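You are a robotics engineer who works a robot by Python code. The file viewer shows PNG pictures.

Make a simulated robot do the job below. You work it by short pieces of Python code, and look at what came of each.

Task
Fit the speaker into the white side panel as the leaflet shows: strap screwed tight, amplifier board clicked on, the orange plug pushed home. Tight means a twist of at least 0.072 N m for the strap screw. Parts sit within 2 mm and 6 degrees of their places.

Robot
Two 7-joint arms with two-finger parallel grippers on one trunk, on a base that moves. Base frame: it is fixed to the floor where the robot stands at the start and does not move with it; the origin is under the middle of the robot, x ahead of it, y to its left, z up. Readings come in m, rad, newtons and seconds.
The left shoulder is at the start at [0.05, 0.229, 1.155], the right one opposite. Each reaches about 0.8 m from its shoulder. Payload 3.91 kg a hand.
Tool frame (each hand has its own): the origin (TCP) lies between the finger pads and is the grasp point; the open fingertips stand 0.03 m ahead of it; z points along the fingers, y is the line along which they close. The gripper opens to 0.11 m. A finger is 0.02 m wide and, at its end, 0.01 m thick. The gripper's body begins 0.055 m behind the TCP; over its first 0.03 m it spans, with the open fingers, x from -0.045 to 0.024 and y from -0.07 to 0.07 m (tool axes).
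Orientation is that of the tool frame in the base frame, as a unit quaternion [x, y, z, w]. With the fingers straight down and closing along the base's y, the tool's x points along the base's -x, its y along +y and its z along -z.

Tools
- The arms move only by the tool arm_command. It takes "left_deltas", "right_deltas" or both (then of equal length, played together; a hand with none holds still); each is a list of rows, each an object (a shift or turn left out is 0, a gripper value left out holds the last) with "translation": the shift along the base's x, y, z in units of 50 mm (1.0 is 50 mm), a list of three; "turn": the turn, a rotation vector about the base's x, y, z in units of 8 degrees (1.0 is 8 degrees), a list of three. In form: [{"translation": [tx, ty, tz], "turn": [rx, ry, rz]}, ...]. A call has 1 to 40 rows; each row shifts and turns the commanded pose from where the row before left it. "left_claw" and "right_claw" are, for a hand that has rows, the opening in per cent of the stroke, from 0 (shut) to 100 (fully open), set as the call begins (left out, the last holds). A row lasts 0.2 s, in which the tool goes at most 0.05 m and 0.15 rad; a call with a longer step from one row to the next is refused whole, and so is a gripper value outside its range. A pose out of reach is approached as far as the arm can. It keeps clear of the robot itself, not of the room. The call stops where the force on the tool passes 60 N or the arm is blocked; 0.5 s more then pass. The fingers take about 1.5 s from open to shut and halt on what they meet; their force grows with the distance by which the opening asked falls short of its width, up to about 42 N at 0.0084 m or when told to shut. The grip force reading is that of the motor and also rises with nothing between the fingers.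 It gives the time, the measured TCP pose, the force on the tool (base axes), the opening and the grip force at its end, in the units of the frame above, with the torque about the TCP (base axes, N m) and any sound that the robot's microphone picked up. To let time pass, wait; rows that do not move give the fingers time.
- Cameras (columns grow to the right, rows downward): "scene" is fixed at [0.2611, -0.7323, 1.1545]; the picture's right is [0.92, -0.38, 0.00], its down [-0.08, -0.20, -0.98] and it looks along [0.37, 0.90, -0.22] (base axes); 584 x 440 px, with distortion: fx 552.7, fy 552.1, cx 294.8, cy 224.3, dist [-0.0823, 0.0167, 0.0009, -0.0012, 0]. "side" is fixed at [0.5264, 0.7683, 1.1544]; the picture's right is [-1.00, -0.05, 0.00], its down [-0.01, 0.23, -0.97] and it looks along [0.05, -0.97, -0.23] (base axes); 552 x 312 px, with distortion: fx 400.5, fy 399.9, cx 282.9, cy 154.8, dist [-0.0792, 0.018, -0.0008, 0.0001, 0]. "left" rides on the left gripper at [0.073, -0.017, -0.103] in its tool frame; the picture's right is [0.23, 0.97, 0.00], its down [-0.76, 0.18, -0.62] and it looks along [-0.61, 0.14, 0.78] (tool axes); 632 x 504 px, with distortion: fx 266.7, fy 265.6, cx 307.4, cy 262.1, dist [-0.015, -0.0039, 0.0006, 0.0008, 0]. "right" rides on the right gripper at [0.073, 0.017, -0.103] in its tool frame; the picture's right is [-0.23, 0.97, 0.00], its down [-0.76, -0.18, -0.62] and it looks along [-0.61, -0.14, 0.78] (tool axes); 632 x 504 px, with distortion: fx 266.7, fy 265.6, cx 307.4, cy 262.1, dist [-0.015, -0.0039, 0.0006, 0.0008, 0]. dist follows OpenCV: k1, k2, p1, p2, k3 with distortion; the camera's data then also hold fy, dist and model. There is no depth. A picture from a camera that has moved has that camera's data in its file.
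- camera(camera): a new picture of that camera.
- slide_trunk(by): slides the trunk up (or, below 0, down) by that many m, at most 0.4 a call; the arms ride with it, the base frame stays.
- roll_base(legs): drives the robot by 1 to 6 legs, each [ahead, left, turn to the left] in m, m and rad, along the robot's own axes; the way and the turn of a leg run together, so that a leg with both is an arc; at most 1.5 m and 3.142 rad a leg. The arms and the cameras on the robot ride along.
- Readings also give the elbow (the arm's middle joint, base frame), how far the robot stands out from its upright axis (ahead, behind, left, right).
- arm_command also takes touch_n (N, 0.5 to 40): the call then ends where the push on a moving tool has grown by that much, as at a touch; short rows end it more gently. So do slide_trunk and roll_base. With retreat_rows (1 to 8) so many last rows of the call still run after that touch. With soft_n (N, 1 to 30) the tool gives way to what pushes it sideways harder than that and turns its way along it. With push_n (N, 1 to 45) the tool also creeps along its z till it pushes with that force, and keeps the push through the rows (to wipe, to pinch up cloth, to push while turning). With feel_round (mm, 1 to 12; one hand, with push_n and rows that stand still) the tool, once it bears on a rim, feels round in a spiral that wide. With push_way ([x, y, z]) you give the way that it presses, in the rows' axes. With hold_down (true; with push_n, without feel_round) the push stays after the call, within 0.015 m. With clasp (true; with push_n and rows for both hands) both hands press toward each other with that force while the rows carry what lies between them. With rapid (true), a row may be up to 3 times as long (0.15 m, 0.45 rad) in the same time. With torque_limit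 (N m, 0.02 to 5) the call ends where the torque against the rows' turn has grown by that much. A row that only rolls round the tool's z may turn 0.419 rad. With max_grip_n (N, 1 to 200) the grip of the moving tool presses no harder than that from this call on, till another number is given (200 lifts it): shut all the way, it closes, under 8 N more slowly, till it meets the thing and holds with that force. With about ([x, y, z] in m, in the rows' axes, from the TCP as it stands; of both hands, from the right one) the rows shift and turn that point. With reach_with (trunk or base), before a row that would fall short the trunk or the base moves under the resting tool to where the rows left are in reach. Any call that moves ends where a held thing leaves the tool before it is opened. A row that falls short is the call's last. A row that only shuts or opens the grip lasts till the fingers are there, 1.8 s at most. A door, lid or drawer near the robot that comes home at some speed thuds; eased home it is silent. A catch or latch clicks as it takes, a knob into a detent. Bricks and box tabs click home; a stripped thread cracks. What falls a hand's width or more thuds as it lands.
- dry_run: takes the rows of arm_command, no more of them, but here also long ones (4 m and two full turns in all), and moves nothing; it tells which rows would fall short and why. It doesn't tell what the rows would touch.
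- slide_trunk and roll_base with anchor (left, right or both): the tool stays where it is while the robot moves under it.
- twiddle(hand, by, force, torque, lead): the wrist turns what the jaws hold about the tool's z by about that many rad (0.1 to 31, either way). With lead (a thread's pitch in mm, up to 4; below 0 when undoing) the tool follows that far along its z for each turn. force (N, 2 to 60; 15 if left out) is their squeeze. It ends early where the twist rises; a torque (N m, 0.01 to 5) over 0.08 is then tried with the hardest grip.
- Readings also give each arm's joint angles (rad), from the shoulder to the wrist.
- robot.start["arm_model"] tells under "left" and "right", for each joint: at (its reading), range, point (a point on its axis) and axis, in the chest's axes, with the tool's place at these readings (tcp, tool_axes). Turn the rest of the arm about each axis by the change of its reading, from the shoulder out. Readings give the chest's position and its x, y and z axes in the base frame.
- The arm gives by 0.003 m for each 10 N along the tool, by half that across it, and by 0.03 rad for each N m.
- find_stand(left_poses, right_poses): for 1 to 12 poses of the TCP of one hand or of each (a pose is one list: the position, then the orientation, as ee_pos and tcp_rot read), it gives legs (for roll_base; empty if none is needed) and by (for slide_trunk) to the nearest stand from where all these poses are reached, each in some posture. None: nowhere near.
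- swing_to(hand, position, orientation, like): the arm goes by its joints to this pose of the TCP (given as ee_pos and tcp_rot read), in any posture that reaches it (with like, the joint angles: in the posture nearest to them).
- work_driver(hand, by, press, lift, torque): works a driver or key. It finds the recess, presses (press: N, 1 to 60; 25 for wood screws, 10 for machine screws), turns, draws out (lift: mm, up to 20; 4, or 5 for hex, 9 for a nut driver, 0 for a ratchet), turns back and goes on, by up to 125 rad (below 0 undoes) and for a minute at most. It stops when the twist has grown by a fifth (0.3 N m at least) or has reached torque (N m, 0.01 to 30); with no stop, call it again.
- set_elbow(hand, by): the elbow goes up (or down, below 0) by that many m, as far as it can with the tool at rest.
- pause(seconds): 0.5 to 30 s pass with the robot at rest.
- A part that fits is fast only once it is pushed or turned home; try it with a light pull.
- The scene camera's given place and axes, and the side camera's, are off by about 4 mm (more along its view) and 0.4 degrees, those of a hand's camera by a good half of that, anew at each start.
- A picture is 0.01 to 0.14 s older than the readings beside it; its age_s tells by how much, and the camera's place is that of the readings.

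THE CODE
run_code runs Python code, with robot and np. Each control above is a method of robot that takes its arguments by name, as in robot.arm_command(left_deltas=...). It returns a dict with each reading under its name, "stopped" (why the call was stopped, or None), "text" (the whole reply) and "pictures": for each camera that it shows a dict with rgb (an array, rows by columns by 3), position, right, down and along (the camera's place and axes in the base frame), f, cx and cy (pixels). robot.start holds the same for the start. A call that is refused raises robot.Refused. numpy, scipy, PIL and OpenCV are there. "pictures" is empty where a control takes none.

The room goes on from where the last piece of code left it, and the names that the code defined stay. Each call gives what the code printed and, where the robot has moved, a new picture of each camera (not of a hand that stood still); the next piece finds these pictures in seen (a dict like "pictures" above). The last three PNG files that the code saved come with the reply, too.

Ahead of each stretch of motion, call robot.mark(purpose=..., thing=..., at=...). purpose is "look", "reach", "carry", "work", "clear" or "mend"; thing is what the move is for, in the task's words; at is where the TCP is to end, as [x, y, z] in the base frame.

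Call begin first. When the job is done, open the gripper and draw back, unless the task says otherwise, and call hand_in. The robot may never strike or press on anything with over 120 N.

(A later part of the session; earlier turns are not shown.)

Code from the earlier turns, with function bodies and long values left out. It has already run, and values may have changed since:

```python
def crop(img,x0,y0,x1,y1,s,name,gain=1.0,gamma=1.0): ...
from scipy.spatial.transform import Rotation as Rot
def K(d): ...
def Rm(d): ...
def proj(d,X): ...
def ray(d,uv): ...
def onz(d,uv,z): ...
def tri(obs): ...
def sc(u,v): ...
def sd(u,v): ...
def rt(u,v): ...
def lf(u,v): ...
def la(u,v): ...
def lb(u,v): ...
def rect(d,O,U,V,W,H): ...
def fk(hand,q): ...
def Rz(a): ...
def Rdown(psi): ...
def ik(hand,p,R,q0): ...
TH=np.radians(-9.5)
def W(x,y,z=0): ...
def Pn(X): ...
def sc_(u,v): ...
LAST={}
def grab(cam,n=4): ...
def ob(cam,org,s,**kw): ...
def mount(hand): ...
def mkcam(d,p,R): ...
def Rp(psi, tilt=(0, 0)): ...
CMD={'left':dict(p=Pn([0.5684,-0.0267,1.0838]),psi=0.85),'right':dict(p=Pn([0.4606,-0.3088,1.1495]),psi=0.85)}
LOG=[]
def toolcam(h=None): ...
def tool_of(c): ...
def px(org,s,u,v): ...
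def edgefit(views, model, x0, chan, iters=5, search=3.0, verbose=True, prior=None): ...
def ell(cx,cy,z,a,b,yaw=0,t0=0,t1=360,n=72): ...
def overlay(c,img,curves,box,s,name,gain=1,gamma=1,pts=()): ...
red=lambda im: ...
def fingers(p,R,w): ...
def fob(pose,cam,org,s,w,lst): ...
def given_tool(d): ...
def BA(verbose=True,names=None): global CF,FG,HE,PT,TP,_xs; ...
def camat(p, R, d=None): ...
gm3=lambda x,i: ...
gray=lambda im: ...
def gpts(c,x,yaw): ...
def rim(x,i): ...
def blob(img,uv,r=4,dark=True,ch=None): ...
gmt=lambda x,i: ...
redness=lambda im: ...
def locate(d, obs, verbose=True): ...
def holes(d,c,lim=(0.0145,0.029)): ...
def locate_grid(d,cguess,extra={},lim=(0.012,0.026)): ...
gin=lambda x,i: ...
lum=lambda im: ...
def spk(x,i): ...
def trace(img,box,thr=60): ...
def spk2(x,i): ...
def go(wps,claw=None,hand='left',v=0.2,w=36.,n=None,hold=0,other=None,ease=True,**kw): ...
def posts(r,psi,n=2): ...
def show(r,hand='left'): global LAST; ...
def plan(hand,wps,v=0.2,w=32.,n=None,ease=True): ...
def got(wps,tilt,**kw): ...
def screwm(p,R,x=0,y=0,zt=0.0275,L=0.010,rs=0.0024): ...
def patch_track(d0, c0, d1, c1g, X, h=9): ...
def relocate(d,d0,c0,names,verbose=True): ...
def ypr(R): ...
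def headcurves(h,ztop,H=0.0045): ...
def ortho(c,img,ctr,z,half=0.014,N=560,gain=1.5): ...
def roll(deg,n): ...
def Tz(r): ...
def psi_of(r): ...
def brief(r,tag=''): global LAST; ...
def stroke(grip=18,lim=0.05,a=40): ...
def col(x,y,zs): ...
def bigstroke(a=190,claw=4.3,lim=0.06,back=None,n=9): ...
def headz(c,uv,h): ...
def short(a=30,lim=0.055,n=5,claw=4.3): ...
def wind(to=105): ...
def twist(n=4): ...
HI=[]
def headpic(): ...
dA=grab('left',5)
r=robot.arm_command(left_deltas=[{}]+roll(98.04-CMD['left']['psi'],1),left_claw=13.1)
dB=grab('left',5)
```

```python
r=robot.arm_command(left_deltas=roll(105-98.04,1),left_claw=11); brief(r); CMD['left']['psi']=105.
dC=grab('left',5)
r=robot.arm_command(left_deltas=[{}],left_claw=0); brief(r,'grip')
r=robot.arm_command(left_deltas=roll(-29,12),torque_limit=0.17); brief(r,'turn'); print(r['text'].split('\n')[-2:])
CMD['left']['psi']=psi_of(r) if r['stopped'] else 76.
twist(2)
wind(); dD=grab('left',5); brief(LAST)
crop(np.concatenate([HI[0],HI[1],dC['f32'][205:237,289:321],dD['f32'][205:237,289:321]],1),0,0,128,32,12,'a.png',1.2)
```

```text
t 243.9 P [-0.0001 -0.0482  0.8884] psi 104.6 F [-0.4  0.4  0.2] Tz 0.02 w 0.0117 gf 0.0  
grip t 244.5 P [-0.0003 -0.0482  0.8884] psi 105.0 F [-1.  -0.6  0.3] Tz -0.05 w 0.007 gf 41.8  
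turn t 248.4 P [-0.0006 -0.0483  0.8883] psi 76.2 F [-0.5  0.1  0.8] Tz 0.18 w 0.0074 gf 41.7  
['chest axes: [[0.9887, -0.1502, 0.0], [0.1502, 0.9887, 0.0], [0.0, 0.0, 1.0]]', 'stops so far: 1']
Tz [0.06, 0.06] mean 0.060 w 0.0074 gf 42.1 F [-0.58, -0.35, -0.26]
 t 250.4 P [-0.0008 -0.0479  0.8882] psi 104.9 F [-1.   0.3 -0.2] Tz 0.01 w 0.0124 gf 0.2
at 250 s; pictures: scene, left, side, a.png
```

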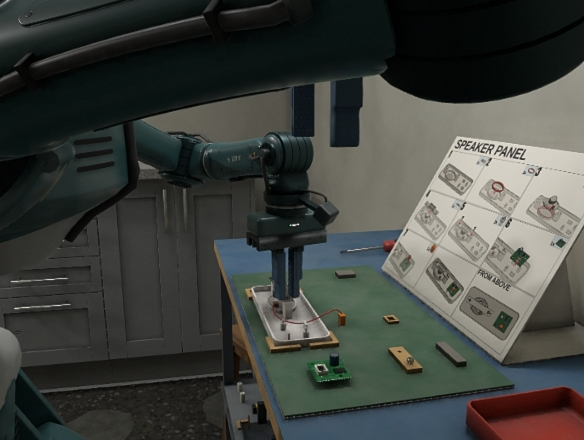

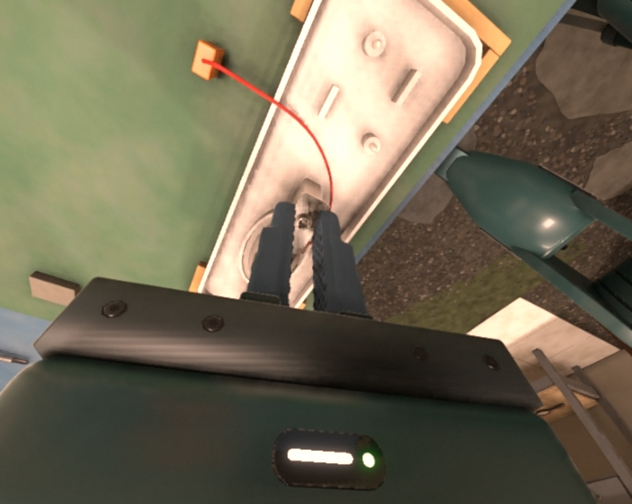

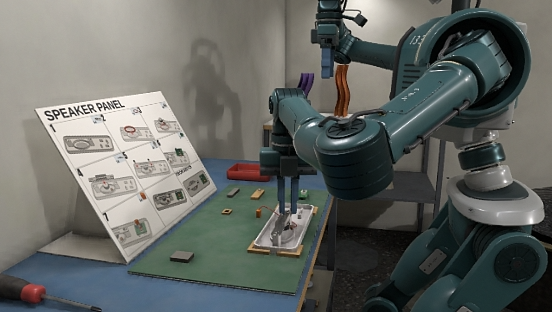

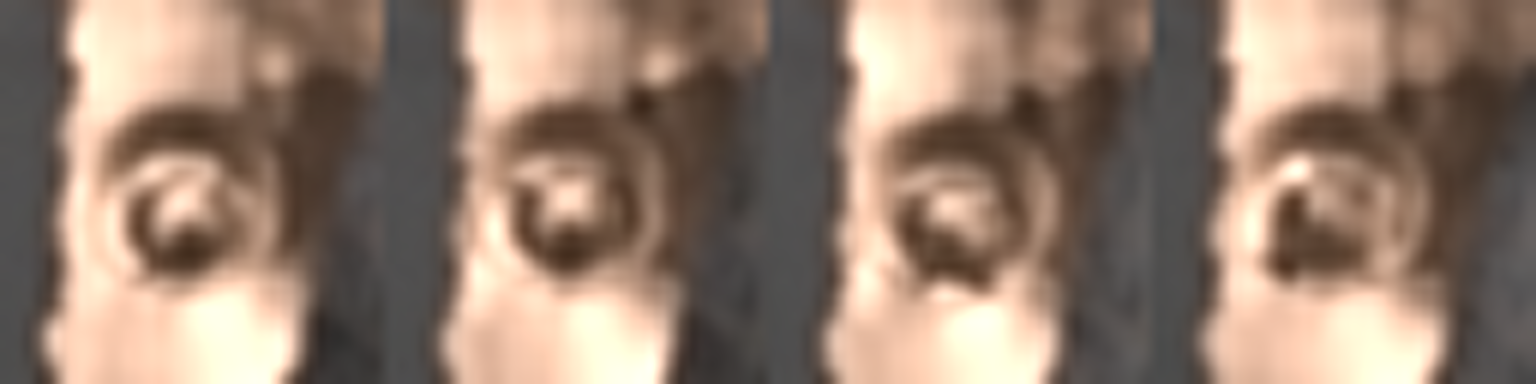

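```python
import inspect
print(CMD)
from PIL import Image
for c in ('scene','side','left'):
    d=robot.camera(camera=c)['pictures'][c]
    Image.fromarray(d['rgb']).resize((d['rgb'].shape[1]*2,d['rgb'].shape[0]*2),Image.LANCZOS).save(f'/tmp/c_{c}.png')
```

```text
{'left': {'p': array([-0.0007, -0.0486,  0.8893]), 'psi': 105}, 'right': {'p': array([-0.0411, -0.3747,  1.1495]), 'psi': 0.85}}
at 250 s; pictures: c_scene.png, c_side.png, c_left.png
```

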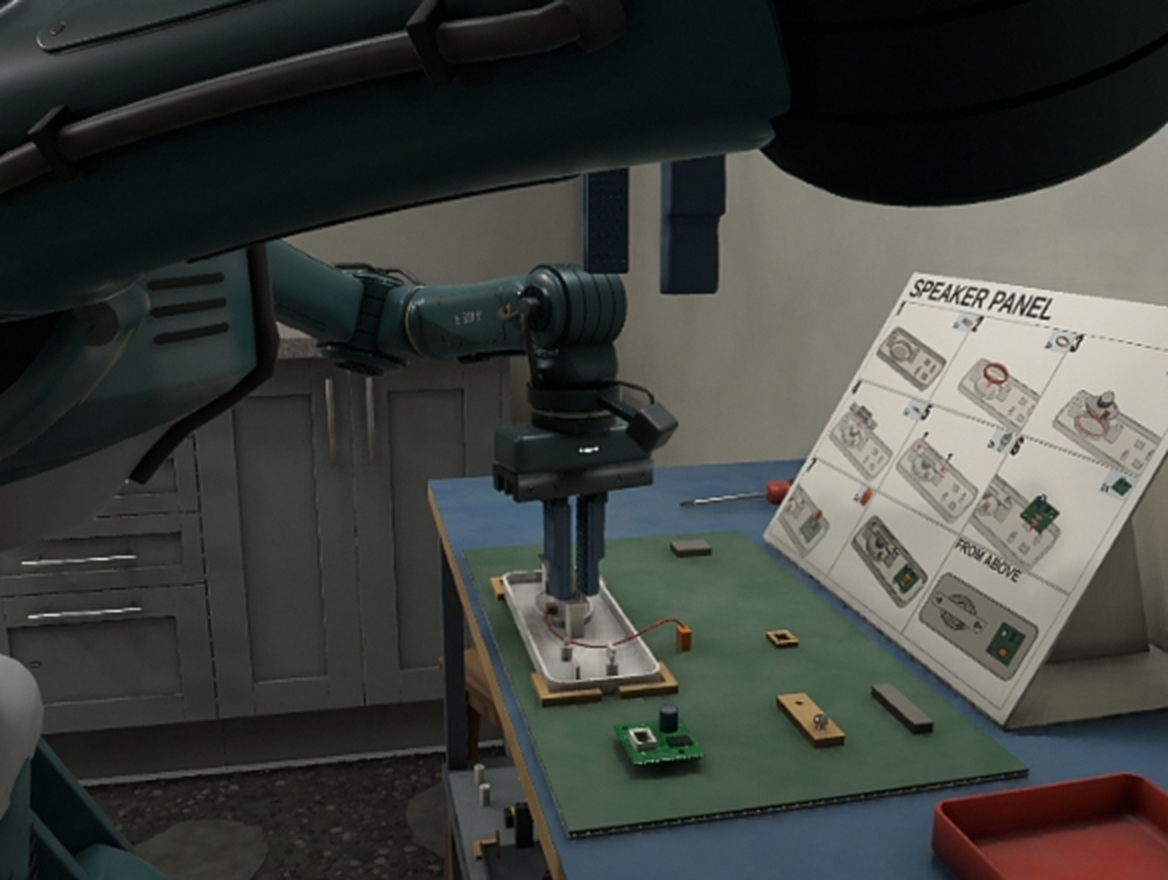

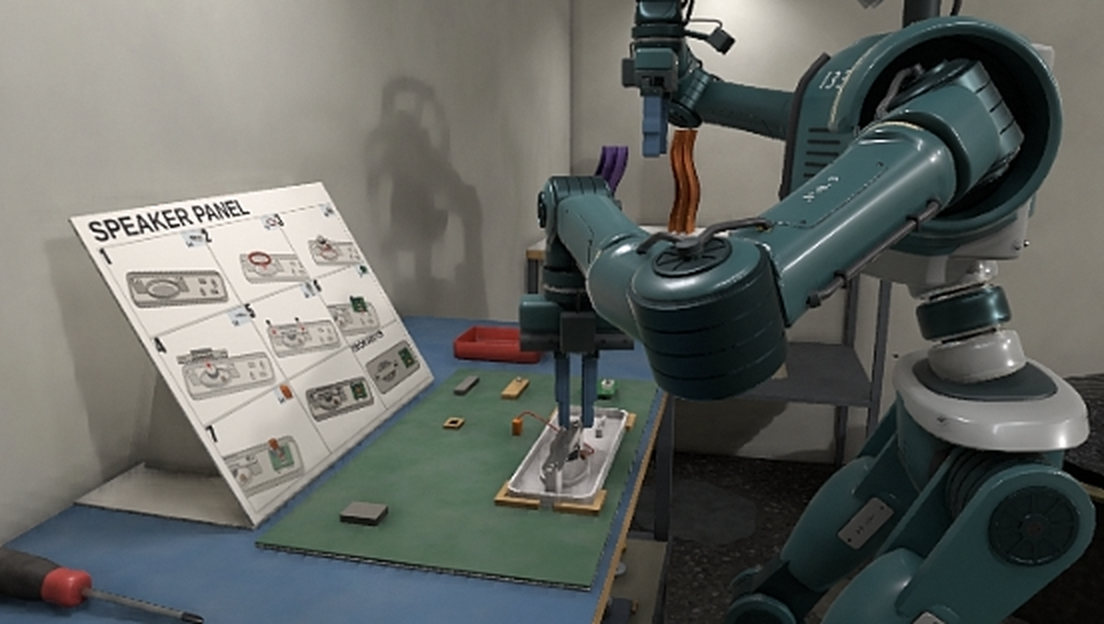

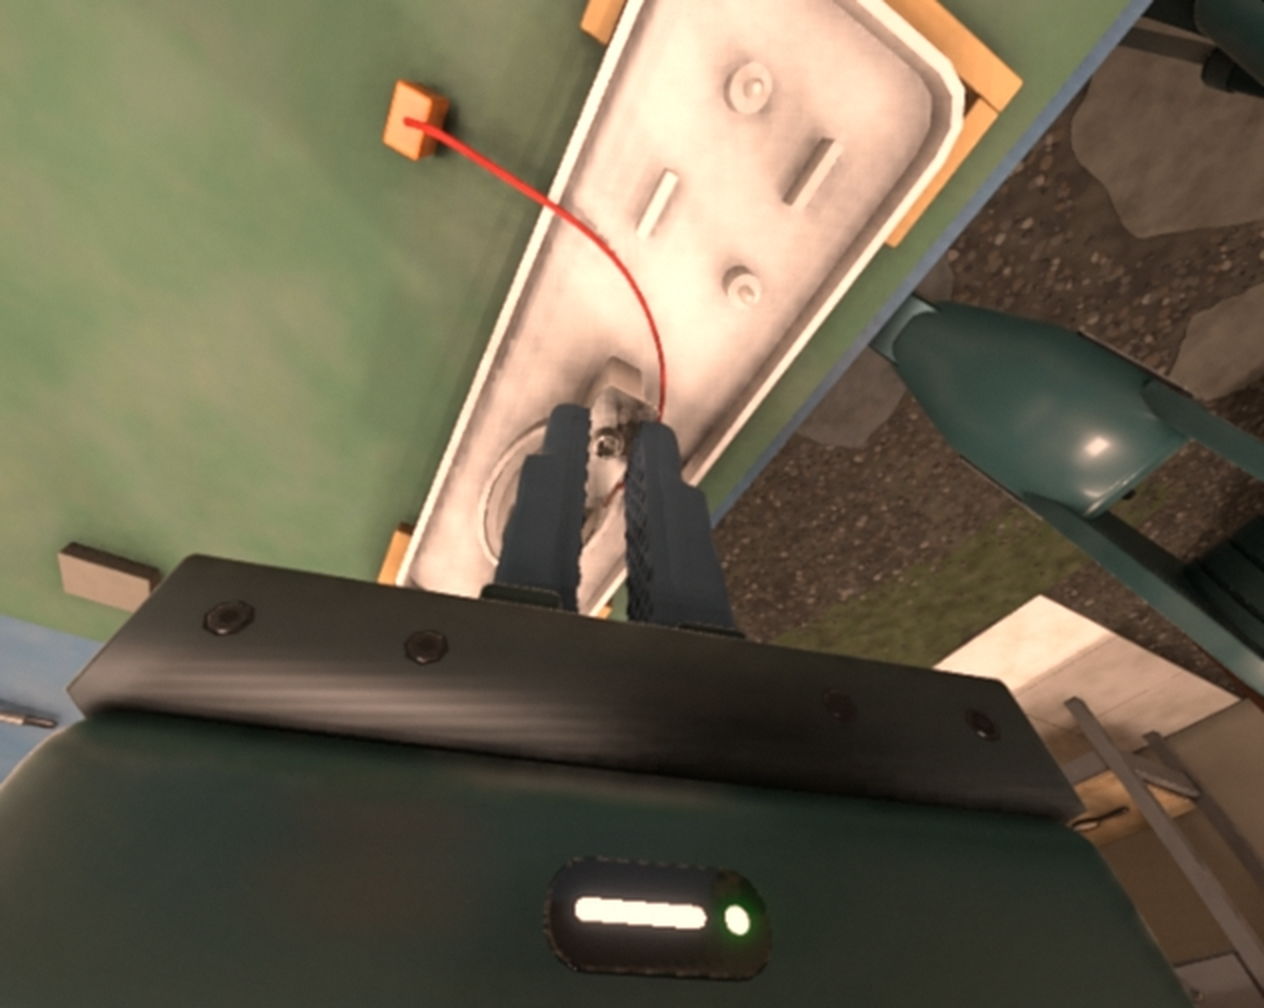

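```python
r=LAST
print(np.round(Pn(r['left_ee_pos']),4), np.round(ypr(Rot.from_quat(r['left_tcp_rot']).as_matrix()),2))
print(r.get('left_elbow'), r.get('left_joints'), [k for k in r.keys()])
CMD['left']['p'][2]=0.8885
rows,end=plan('left',[(-0.0007,-0.0486,0.905,105),(0.01,-0.07,0.925,103),(0.105,-0.23,0.915,91),(0.1139,-0.2459,0.885,90)],0.2,36.)
r2,e2=plan('right',[(-0.06,-0.46,1.15,0.85)],n=len(rows))
print(len(rows)); print(robot.dry_run(left_deltas=rows,right_deltas=r2)['text'])
for c,l in LOG[-40:]:
    print(np.round(c['p'],4),round(c['psi'],1),np.round(Pn(l['left_ee_pos']),4),l['left_gripper_width'],l['clock'])
```

```text
[-0.0008 -0.0479  0.8882] [104.85   0.22   0.13]
[0.4636, 0.2915, 1.0438] None ['stopped', 'text', 'clock', 'left_ee_pos', 'left_tcp_rot', 'left_wrist_force', 'left_torque', 'left_gripper_width', 'left_finger_force', 'left_joint angles', 'left_elbow', 'right_ee_pos', 'right_tcp_rot', 'right_wrist_force', 'right_torque', 'right_gripper_width', 'right_finger_force', 'right_joint angles', 'right_elbow', "left joints allow a turn about the tool's z of", 'trunk travel left (down, up)', 'robot x, y, heading', 'stands out', 'chest position', 'chest axes', 'stops so far', 'pictures', 'left_mean force', 'right_mean force']
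9
every row is in reach
[0.148 0.127 0.916] 90.0 [0.1474 0.1277 0.9163] 0.0577 9.5
[0.1486 0.1237 0.8642] 89.7 [0.1501 0.1246 0.8657] 0.0501 10.9
[0.1488 0.124  0.863 ] 89.8 [0.1495 0.1247 0.8634] 0.0417 11.7
[-0.0003 -0.002   0.893 ] 89.8 [-0.0016 -0.003   0.8932] 0.0417 14.0
[-0.0002 -0.0015  0.8637] 90.2 [ 0.0003 -0.0007  0.8644] 0.0417 15.2
[-0.0008 -0.0024  0.863 ] 90.2 [ 0.0004 -0.0005  0.8643] 0.0417 15.7
[-0.0008 -0.0025  0.8641] 90.2 [-0.0017 -0.0012  0.8647] 0.0417 16.3
[-0.0003 -0.0028  0.864 ] 90.2 [-0.0014 -0.0009  0.8647] 0.0417 16.6
[-0.0003 -0.0036  0.864 ] 90.2 [ 0.0011 -0.0024  0.8634] 0.0417 17.0
[-0.0009 -0.0036  0.864 ] 90.2 [-0.001  -0.0018  0.8649] 0.0417 17.6
[ 0.0655 -0.2128  0.92  ] 180.0 [ 0.0663 -0.2128  0.9198] 0.0484 21.8
[ 0.0658 -0.2124  0.8705] 179.2 [ 0.0659 -0.2119  0.8712] 0.0389 23.1
[-0.0003 -0.0018  0.912 ] 0.0 [-0.0001  0.0005  0.9117] 0.0266 29.9
[-0.0005 -0.0018  0.884 ] -0.1 [-0.001  -0.0007  0.8843] 0.0266 31.2
[-0.001  -0.002   0.8785] -0.1 [-0.001  -0.002   0.8785] 0.0266 32.6
[-0.0013 -0.0021  0.879 ] -0.5 [-0.0001 -0.0026  0.8793] 0.0266 33.1
[-0.0013 -0.0021  0.879 ] -0.5 [-0.0005 -0.0024  0.8791] 0.0266 34.2
[ 0.179  -0.2295  0.912 ] 90.0 [ 0.1773 -0.2299  0.9091] 0.0362 55.7
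[ 0.1793 -0.2291  0.8664] 89.8 [ 0.179  -0.2293  0.8672] 0.0282 57.0
[ 0.02  -0.006  0.903] 89.8 [ 0.0192 -0.0055  0.9049] 0.0172 60.9
[-0.0004 -0.0023  0.8955] 90.0 [-0.0011 -0.0016  0.8953] 0.0172 62.2
[-0.0004 -0.0023  0.8895] 90.1 [-0.0013 -0.0032  0.8895] 0.0172 63.8
[-0.0004 -0.0023  0.8885] 90.1 [-0.0013 -0.0032  0.8894] 0.0172 64.5
[ 0.1141 -0.2119  0.885 ] 90.0 [ 0.112  -0.213   0.8831] 0.0237 68.0
[ 0.1141 -0.2119  0.8665] 90.0 [ 0.1143 -0.2114  0.8674] 0.0164 69.3
[ 0.1141 -0.2119  0.882 ] 90.0 [ 0.1152 -0.2121  0.8825] 0.0082 71.2
[-0.0005 -0.0485  0.906 ] 90.0 [-0.     -0.0491  0.9075] 0.0082 73.5
[-0.002  -0.0482  0.9003] 90.0 [-0.0007 -0.0487  0.9006] 0.0082 74.6
[-0.0023 -0.0488  0.8941] 90.0 [-0.0008 -0.0484  0.8941] 0.0082 76.7
[-0.0019 -0.0488  0.8929] 90.0 [-0.0008 -0.0484  0.894 ] 0.0082 77.4
[-0.0007 -0.0486  0.8892] 95.0 [-0.0011 -0.0493  0.8888] 0.0148 144.8
[-0.0007 -0.0486  0.8913] 90.0 [-0.001  -0.0475  0.8898] 0.0138 151.8
[-0.0007 -0.0486  0.8885] 105.0 [-0.0004 -0.0483  0.8886] 0.013 172.8
at 250 s; pictures: scene, side
```

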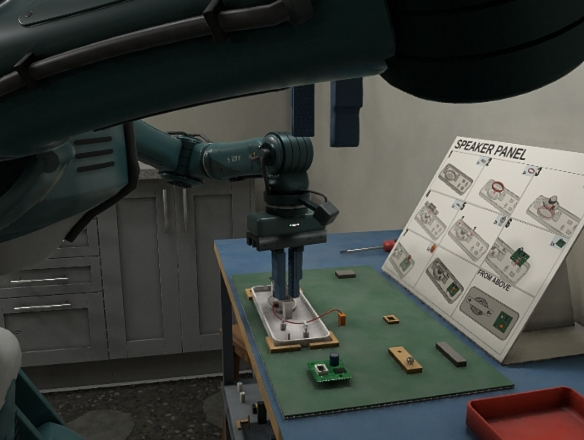

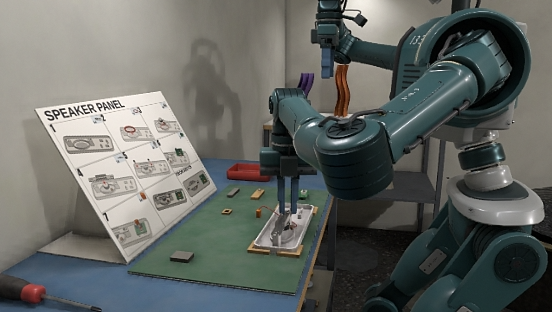

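```python
wps=[(-0.0007,-0.0486,0.907,105),(0.01,-0.07,0.925,103),(0.105,-0.23,0.915,91),(0.1139,-0.2459,0.895,90),(0.1139,-0.2459,0.885,90)]
rows,end=plan('left',wps,n=13)
print(np.round(CMD['left']['p']+np.cumsum([np.array(q['translation'])@Rz(TH)*0.05 for q in rows],0),4))
robot.mark(purpose='reach',thing='second strap screw',at=W(0.1139,-0.2459,0.8667).tolist())
r=go(wps,claw=22,n=13,other=[(-0.06,-0.46,1.15,0.85)])
d40=grab('left',6)
Image.fromarray(d40['rgb']).resize((1264,1008),Image.LANCZOS).save('/tmp/a.png')
print(r['left_elbow'])
```

```text
[[-0.0007 -0.0486  0.8967]
 [ 0.0007 -0.0514  0.9137]
 [ 0.0103 -0.0705  0.925 ]
 [ 0.0222 -0.0922  0.9249]
 [ 0.0347 -0.1136  0.9244]
 [ 0.0475 -0.1349  0.9238]
 [ 0.0604 -0.1561  0.9228]
 [ 0.0733 -0.1772  0.9214]
 [ 0.0862 -0.1983  0.9195]
 [ 0.0989 -0.2194  0.9168]
 [ 0.1102 -0.2392  0.9087]
 [ 0.1139 -0.2459  0.8932]
 [ 0.1139 -0.2459  0.885 ]]
t 253.4 | P [ 0.1142 -0.245   0.885 ] yaw,tx,ty [89.77  0.42 -0.21] F [ 0.2 -0.2 -0.2] T [-0.    0.03  0.  ] w 0.0243 gf 0.0
    left joints allow a turn about the tool's z of: [2.618, -3.665] / right joints allow a turn about the tool's z of: [5.061, -1.047]
   cmd [ 0.1139 -0.2459  0.885  90.    ] read-cmd mm [0.3 0.9 0. ]
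[0.5438, 0.0796, 1.0643]
at 253 s; pictures: scene, right, left, side, a.png
```

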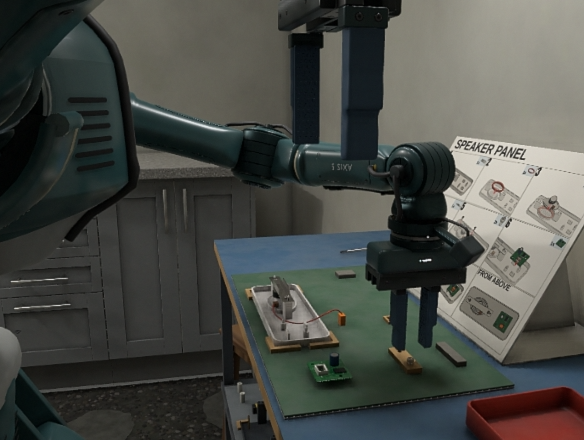

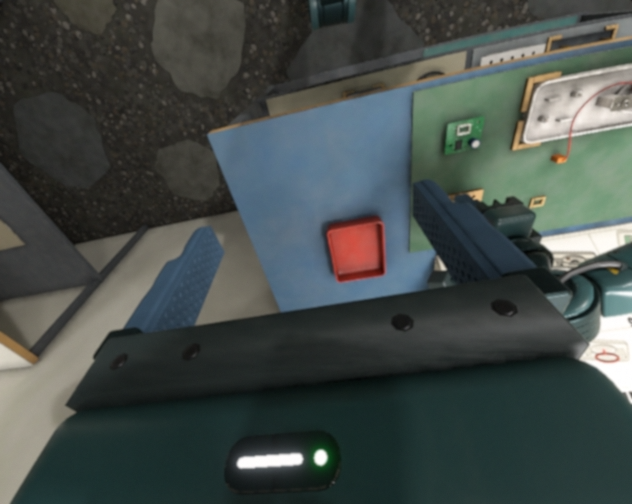

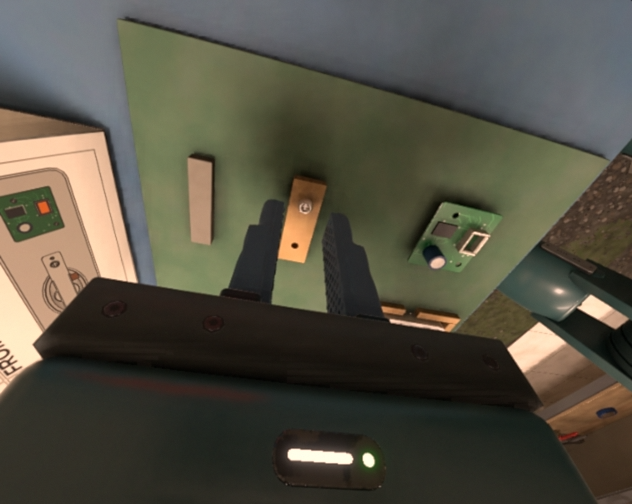

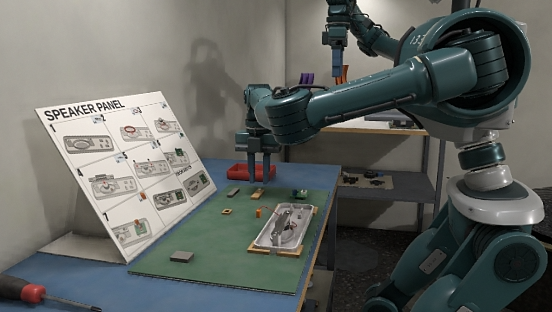

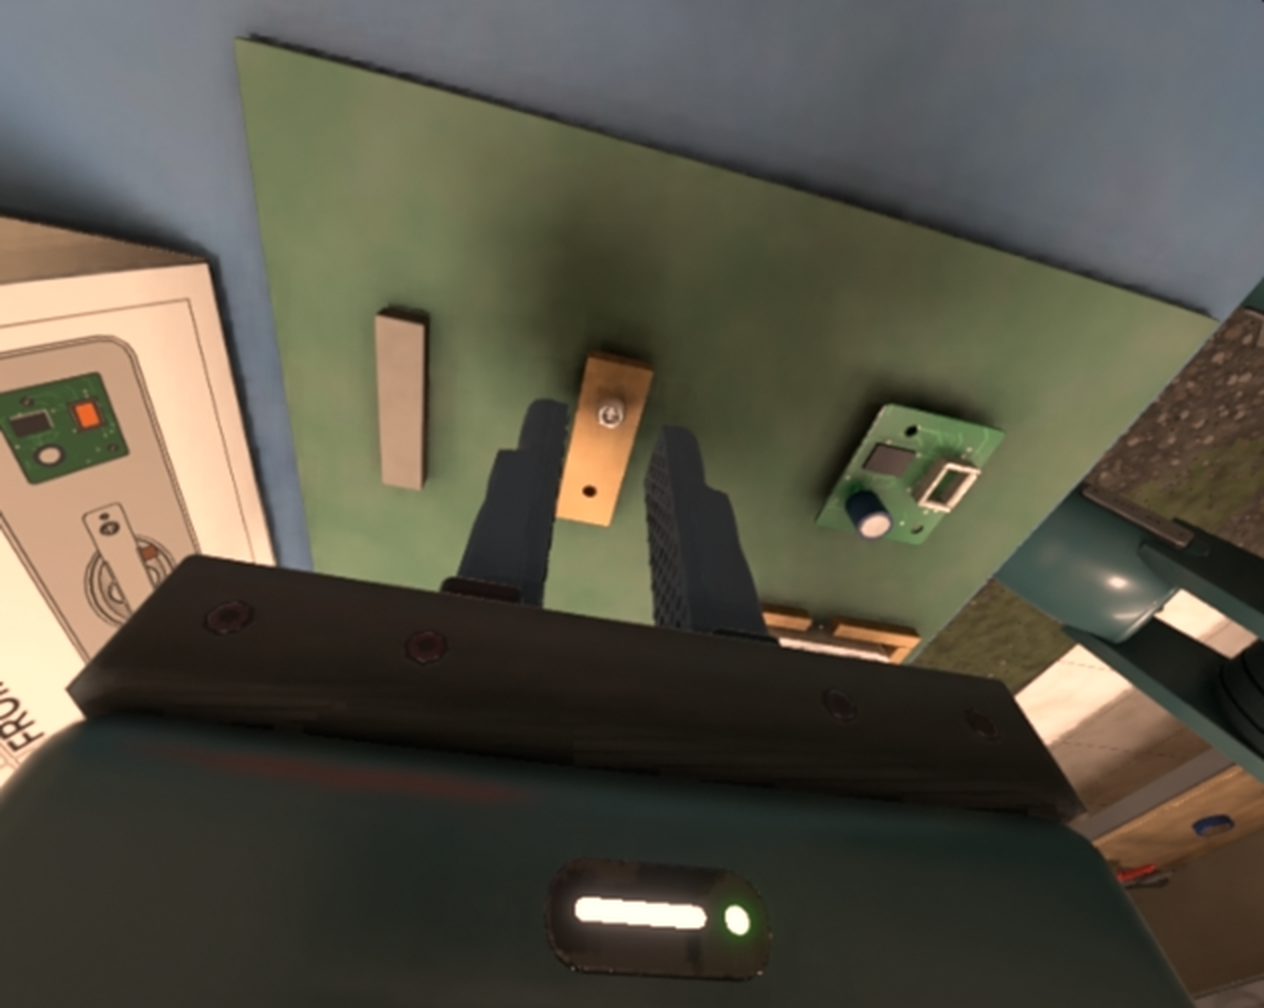

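```python
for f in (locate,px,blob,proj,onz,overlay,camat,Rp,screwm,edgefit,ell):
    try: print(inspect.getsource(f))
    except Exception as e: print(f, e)
print({k:np.round(v,4).tolist() for k,v in PT.items()})
crop(d40['f32'],270,165,350,275,10,'/tmp/a.png')
crop(d40['f32'],400,190,510,285,10,'/tmp/b.png')
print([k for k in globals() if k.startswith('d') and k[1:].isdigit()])
```

```text
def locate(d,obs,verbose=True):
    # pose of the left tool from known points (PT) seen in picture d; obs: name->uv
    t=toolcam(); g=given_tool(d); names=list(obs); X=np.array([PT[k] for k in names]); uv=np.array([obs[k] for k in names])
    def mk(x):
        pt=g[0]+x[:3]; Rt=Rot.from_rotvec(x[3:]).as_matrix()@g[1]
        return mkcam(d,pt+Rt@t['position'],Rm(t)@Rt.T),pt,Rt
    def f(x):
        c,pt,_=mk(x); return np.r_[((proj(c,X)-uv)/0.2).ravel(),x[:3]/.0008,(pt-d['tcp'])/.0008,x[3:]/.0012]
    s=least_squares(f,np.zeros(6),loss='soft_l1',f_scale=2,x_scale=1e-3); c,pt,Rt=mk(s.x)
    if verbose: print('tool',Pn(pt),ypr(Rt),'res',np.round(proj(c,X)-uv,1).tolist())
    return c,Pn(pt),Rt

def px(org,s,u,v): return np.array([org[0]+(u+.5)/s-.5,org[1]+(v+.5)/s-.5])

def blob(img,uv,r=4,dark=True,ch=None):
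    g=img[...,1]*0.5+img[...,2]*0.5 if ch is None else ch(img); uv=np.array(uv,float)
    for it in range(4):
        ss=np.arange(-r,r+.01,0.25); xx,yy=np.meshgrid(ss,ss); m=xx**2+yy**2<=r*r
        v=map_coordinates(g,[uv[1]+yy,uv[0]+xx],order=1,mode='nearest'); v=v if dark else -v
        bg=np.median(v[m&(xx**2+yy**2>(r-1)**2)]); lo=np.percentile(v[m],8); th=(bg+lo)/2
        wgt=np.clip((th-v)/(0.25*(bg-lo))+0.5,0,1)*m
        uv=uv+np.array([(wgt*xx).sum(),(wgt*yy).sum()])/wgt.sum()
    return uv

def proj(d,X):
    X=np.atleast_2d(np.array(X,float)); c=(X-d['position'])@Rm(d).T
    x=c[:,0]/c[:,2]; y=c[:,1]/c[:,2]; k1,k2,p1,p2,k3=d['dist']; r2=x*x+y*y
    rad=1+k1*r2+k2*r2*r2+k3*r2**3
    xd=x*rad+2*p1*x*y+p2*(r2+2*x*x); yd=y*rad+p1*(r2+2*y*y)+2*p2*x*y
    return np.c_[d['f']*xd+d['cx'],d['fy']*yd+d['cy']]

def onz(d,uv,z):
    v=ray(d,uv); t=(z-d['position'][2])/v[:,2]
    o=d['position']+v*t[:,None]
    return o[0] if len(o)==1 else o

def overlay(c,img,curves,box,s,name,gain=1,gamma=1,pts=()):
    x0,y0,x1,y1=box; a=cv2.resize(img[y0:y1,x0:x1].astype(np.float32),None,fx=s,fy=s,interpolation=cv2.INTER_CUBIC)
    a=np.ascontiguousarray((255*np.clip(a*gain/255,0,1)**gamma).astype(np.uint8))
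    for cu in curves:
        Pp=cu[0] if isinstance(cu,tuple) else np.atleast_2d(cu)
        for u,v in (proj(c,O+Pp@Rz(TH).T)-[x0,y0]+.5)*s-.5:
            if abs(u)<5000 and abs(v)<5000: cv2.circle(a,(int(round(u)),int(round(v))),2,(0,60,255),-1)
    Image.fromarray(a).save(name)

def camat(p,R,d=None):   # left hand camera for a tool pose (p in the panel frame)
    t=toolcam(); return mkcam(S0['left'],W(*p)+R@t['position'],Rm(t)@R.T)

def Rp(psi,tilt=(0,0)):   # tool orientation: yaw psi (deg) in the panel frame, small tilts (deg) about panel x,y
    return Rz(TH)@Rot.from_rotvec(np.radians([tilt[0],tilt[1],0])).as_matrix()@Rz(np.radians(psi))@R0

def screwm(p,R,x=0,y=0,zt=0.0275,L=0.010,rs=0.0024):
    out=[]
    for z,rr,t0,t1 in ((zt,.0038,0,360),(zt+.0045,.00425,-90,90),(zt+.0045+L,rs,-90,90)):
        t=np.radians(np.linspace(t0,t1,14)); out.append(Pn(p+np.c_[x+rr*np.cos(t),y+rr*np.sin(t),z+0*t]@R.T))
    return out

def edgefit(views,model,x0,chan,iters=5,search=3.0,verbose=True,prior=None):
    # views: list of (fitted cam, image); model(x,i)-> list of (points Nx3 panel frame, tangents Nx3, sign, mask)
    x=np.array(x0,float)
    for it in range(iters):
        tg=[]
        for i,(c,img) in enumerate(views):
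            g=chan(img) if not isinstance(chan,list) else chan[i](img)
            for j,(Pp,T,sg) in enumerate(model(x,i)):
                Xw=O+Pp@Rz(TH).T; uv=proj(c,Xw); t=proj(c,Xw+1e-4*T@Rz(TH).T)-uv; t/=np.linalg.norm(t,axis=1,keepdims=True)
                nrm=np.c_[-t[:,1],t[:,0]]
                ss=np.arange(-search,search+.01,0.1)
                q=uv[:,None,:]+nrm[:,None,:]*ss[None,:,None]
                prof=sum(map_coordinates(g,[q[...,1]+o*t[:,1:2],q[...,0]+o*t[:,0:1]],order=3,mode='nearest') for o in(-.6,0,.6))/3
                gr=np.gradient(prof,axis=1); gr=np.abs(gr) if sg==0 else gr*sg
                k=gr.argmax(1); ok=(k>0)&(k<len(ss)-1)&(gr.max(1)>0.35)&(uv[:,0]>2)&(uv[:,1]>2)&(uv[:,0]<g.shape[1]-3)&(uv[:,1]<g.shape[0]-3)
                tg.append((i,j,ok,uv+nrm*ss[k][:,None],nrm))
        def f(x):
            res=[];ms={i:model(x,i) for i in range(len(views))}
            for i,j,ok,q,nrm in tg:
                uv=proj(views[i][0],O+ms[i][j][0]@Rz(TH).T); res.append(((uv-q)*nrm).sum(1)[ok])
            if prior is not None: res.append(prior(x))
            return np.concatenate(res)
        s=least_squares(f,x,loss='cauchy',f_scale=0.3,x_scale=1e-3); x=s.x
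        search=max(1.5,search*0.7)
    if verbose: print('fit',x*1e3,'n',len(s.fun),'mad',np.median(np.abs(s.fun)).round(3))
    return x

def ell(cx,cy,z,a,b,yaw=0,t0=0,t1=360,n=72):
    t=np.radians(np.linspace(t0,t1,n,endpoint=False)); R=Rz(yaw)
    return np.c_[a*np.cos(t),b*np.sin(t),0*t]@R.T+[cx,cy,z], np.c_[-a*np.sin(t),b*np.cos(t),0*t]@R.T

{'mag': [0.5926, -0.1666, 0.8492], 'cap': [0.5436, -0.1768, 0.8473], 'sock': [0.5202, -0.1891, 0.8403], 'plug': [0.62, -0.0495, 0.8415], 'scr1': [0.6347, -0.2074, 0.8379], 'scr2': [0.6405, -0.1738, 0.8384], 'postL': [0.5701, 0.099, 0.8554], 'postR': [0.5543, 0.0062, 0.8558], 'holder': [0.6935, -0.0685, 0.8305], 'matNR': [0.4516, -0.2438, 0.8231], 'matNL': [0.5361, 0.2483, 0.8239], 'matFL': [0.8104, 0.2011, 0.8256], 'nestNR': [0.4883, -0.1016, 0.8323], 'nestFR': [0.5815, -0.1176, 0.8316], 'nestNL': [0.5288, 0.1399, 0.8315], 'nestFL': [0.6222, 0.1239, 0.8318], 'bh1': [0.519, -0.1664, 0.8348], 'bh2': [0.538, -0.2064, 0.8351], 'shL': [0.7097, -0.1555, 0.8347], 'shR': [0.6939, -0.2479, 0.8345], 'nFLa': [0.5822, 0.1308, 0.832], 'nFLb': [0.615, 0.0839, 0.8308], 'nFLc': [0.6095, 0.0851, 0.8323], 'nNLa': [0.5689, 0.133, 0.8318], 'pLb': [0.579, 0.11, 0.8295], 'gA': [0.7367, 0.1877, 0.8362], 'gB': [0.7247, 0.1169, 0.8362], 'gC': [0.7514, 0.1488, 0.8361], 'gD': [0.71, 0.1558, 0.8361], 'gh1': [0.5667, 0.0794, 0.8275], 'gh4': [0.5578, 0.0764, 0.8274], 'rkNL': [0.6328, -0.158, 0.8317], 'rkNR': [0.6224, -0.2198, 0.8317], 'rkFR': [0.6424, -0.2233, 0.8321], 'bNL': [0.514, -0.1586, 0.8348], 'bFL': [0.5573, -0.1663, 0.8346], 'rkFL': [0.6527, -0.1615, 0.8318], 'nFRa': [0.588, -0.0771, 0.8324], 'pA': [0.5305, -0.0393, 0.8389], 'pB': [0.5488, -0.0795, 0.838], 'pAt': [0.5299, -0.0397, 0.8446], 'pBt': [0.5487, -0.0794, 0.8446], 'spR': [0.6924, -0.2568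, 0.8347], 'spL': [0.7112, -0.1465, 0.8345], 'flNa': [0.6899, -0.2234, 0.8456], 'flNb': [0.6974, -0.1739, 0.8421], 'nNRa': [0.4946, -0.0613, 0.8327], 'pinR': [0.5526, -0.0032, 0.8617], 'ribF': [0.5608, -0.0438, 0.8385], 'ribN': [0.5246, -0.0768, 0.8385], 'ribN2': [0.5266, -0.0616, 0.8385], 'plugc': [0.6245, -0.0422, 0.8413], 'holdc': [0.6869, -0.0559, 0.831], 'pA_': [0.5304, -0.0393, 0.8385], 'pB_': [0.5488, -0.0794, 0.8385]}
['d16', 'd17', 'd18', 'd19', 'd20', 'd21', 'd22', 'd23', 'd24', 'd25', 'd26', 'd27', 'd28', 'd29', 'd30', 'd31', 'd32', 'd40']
at 253 s; pictures: a.png, b.png
```

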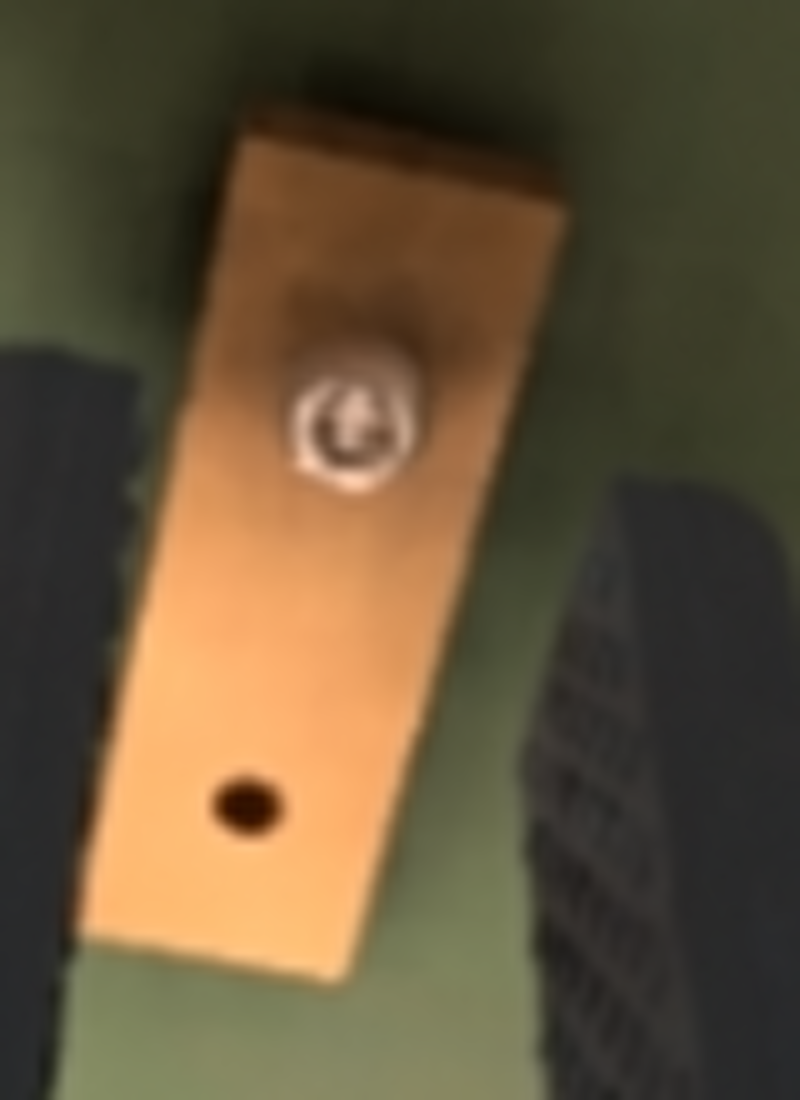

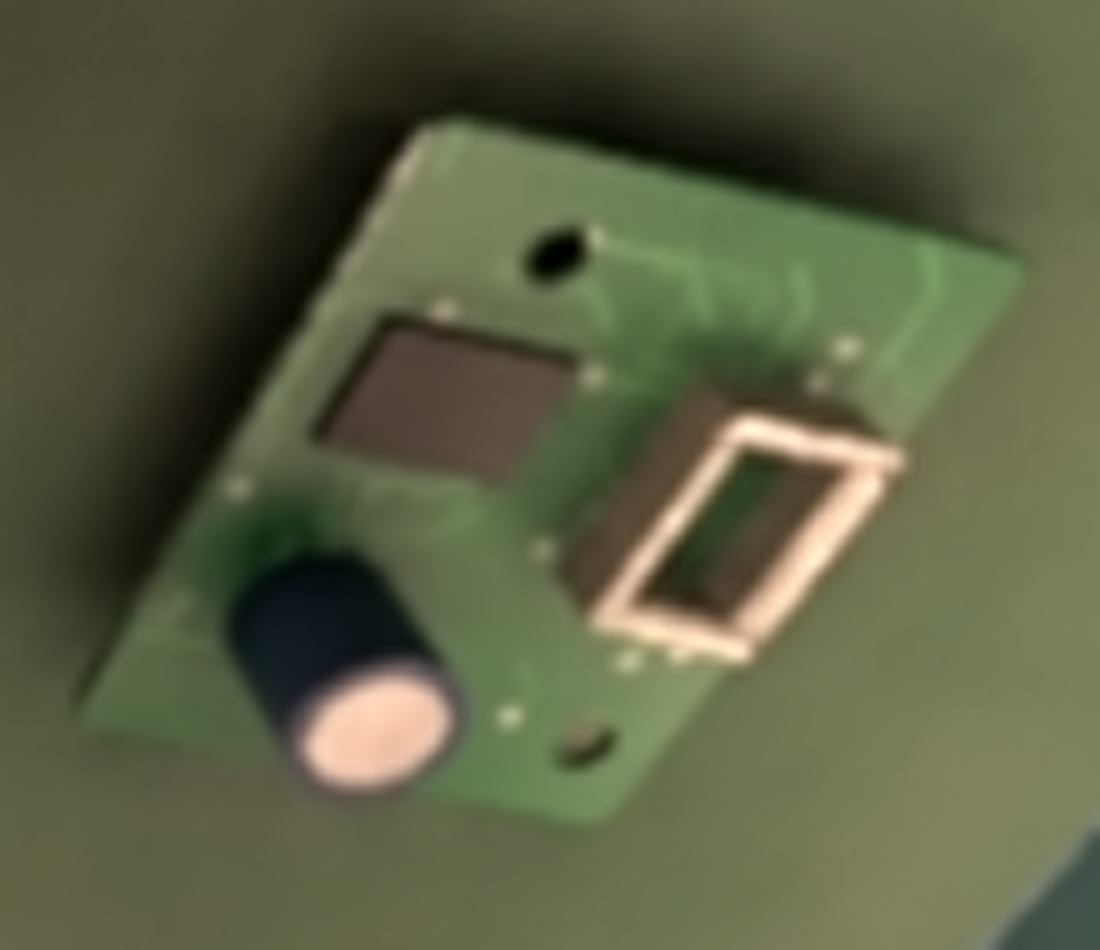

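```python
o=(270,165); o2=(400,190)
obs40={'rkFR':px(o,10,243,132),'rkNR':px(o,10,572,207),'rkNL':px(o,10,349,986),'rkFL':px(o,10,76,934),
 'bh2':px(o2,10,558,256),'bh1':px(o2,10,586,746),'bNL':px(o2,10,603,830),'bFL':px(o2,10,70,724),'cap':px(o2,10,375,727)}
c40,p40,R40=locate(d40,obs40)
for z in (0.8385,0.839,0.8395): print(z,Pn(onz(c40,px(o,10,354,432),z)))
print('hole',Pn(onz(c40,px(o,10,248,806),0.8318)))
for nm,uv in dict(NR=(1030,260),FR=(440,112),NL=(603,830),FL=(70,724)).items(): print(nm,Pn(onz(c40,px(o2,10,*uv),0.835)))
```

```text
tool [ 0.1143 -0.2458  0.8852] [89.8536  0.2837 -0.1574] res [[-0.0, 0.2], [-0.2, -0.1], [-0.4, -0.3], [0.3, -0.0], [-0.2, 0.1], [-0.2, 0.1], [0.2, 0.0], [0.7, -0.3], [0.1, 0.0]]
0.8385 [ 0.1139 -0.2458  0.8385]
0.839 [ 0.114  -0.2461  0.839 ]
0.8395 [ 0.114  -0.2463  0.8395]
hole [ 0.1141 -0.212   0.8318]
NR [-0.0119 -0.268   0.835 ]
FR [ 0.031  -0.2684  0.835 ]
NL [-0.0129 -0.2178  0.835 ]
FL [ 0.0314 -0.2181  0.835 ]
at 253 s; pictures: none, as the robot has not moved
```

```python
r=go([(0.1137,-0.2459,0.8666,90)],claw=15,n=4)
d41=grab('left',4)
crop(d41['f32'],260,170,350,270,9,'/tmp/a.png')
r=robot.arm_command(left_deltas=[{}],left_claw=0,max_grip_n=14); show(r)
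d42=grab('left',4)
crop(d42['f32'],260,170,350,270,9,'/tmp/b.png')
```

```text
t 254.7 | P [ 0.114  -0.2458  0.8677] yaw,tx,ty [89.77  0.26 -0.22] F [ 0.1  0.3 -0.2] T [ 0.    0.04 -0.02] w 0.0166 gf 0.2
    left joints allow a turn about the tool's z of: [2.618, -3.84]
   cmd [ 0.1137 -0.2459  0.8666 90.    ] read-cmd mm [0.3 0.1 1.1]
t 255.4 | P [ 0.1141 -0.2459  0.8676] yaw,tx,ty [89.77  0.26 -0.22] F [ 1.  -0.1  0.3] T [-0.01 -0.01 -0.01] w 0.0082 gf 14.8
    left joints allow a turn about the tool's z of: [2.618, -3.84]
at 255 s; pictures: scene, left, side, a.png, b.png
```

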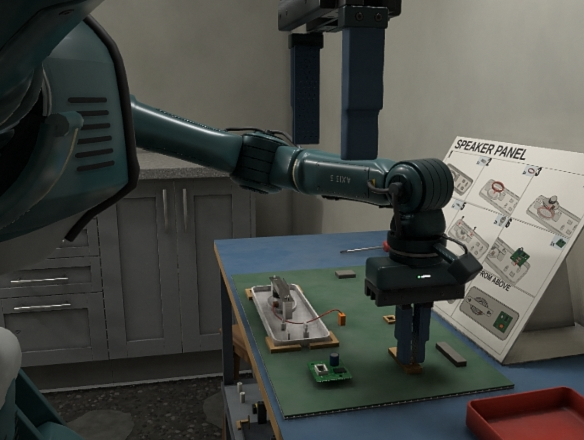

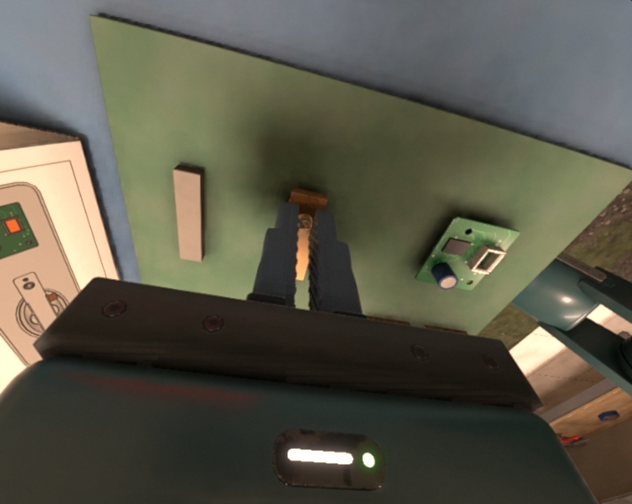

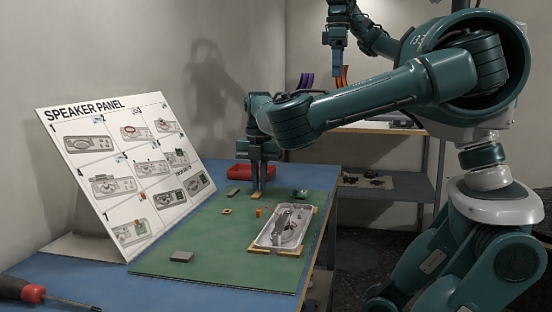

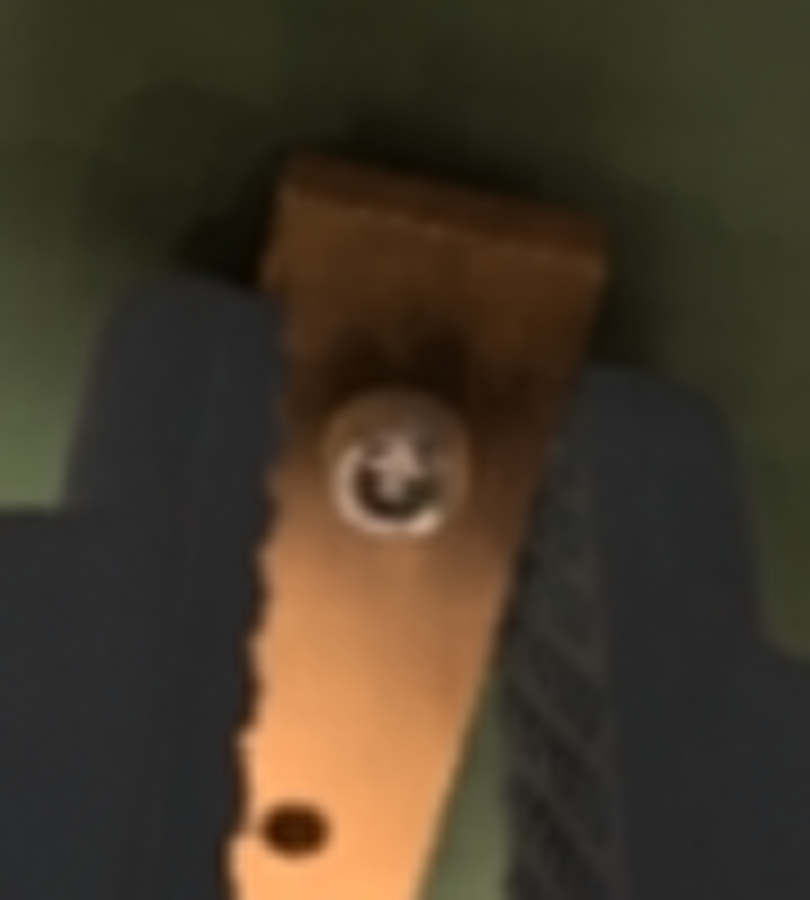

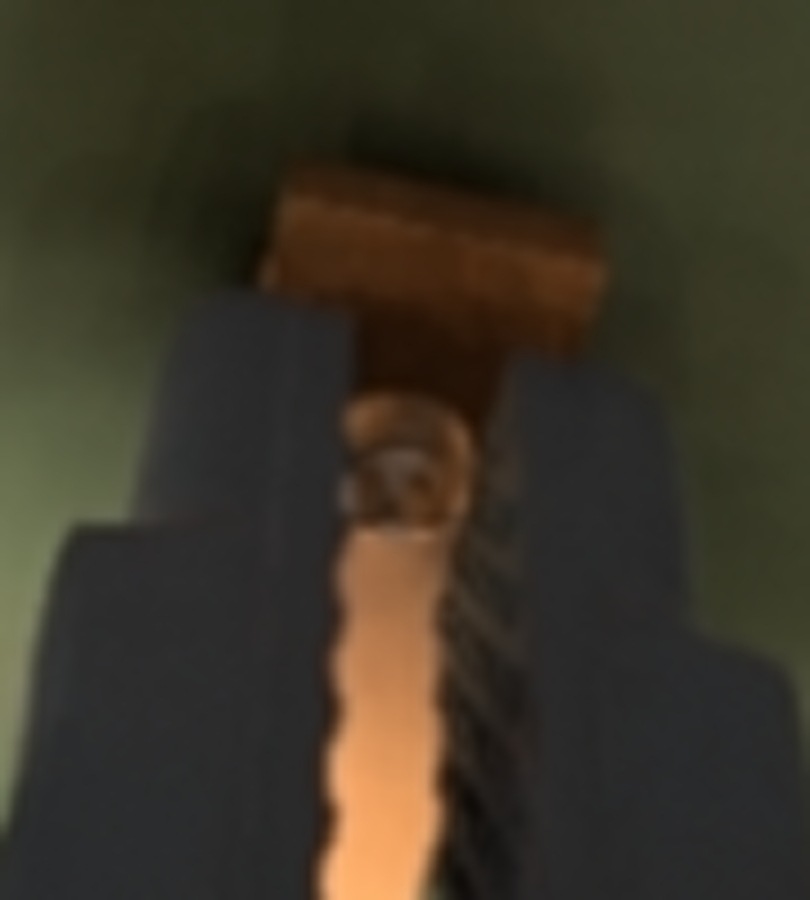

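```python
robot.mark(purpose='carry',thing='second strap screw',at=W(-0.0003,0.0456,0.8935).tolist())
r=go([(0.1137,-0.2459,0.882,90)],n=4)
if not r['stopped'] and r['left_gripper_width']>0.007:
    r=go([(0.110,-0.235,0.905,90),(0.06,-0.05,0.925,90),(0.012,0.040,0.918,90),(-0.0003,0.0456,0.910,90),(-0.0003,0.0456,0.905,90)],n=13)
d43=grab('left',6)
Image.fromarray(d43['rgb']).resize((1264,1008),Image.LANCZOS).save('/tmp/a.png')
crop(d43['f32'],265,165,345,265,10,'/tmp/b.png')
print(r['left_elbow'],r['left_joint angles'])
```

```text
t 256.5 | P [ 0.113  -0.2461  0.8833] yaw,tx,ty [89.77  0.35 -0.3 ] F [-0.6  0.7  0.6] T [0.03 0.02 0.01] w 0.0083 gf 14.5
    left joints allow a turn about the tool's z of: [2.618, -3.665]
   cmd [ 0.1137 -0.2459  0.882  90.    ] read-cmd mm [-0.7 -0.2  1.3]
t 259.6 | P [-0.0019  0.0457  0.9059] yaw,tx,ty [89.77  0.19 -0.31] F [-0.5  0.9  0.5] T [-0.   -0.03  0.02] w 0.0083 gf 14.5
    left joints allow a turn about the tool's z of: [2.269, -3.665]
   cmd [-0.0003  0.0456  0.905  90.    ] read-cmd mm [-1.6  0.1  0.9]
[0.4128, 0.358, 1.102] [1.121, 1.176, -1.274, 2.14, -1.785, 1.56, -0.649]
at 260 s; pictures: scene, left, side, a.png, b.png
```

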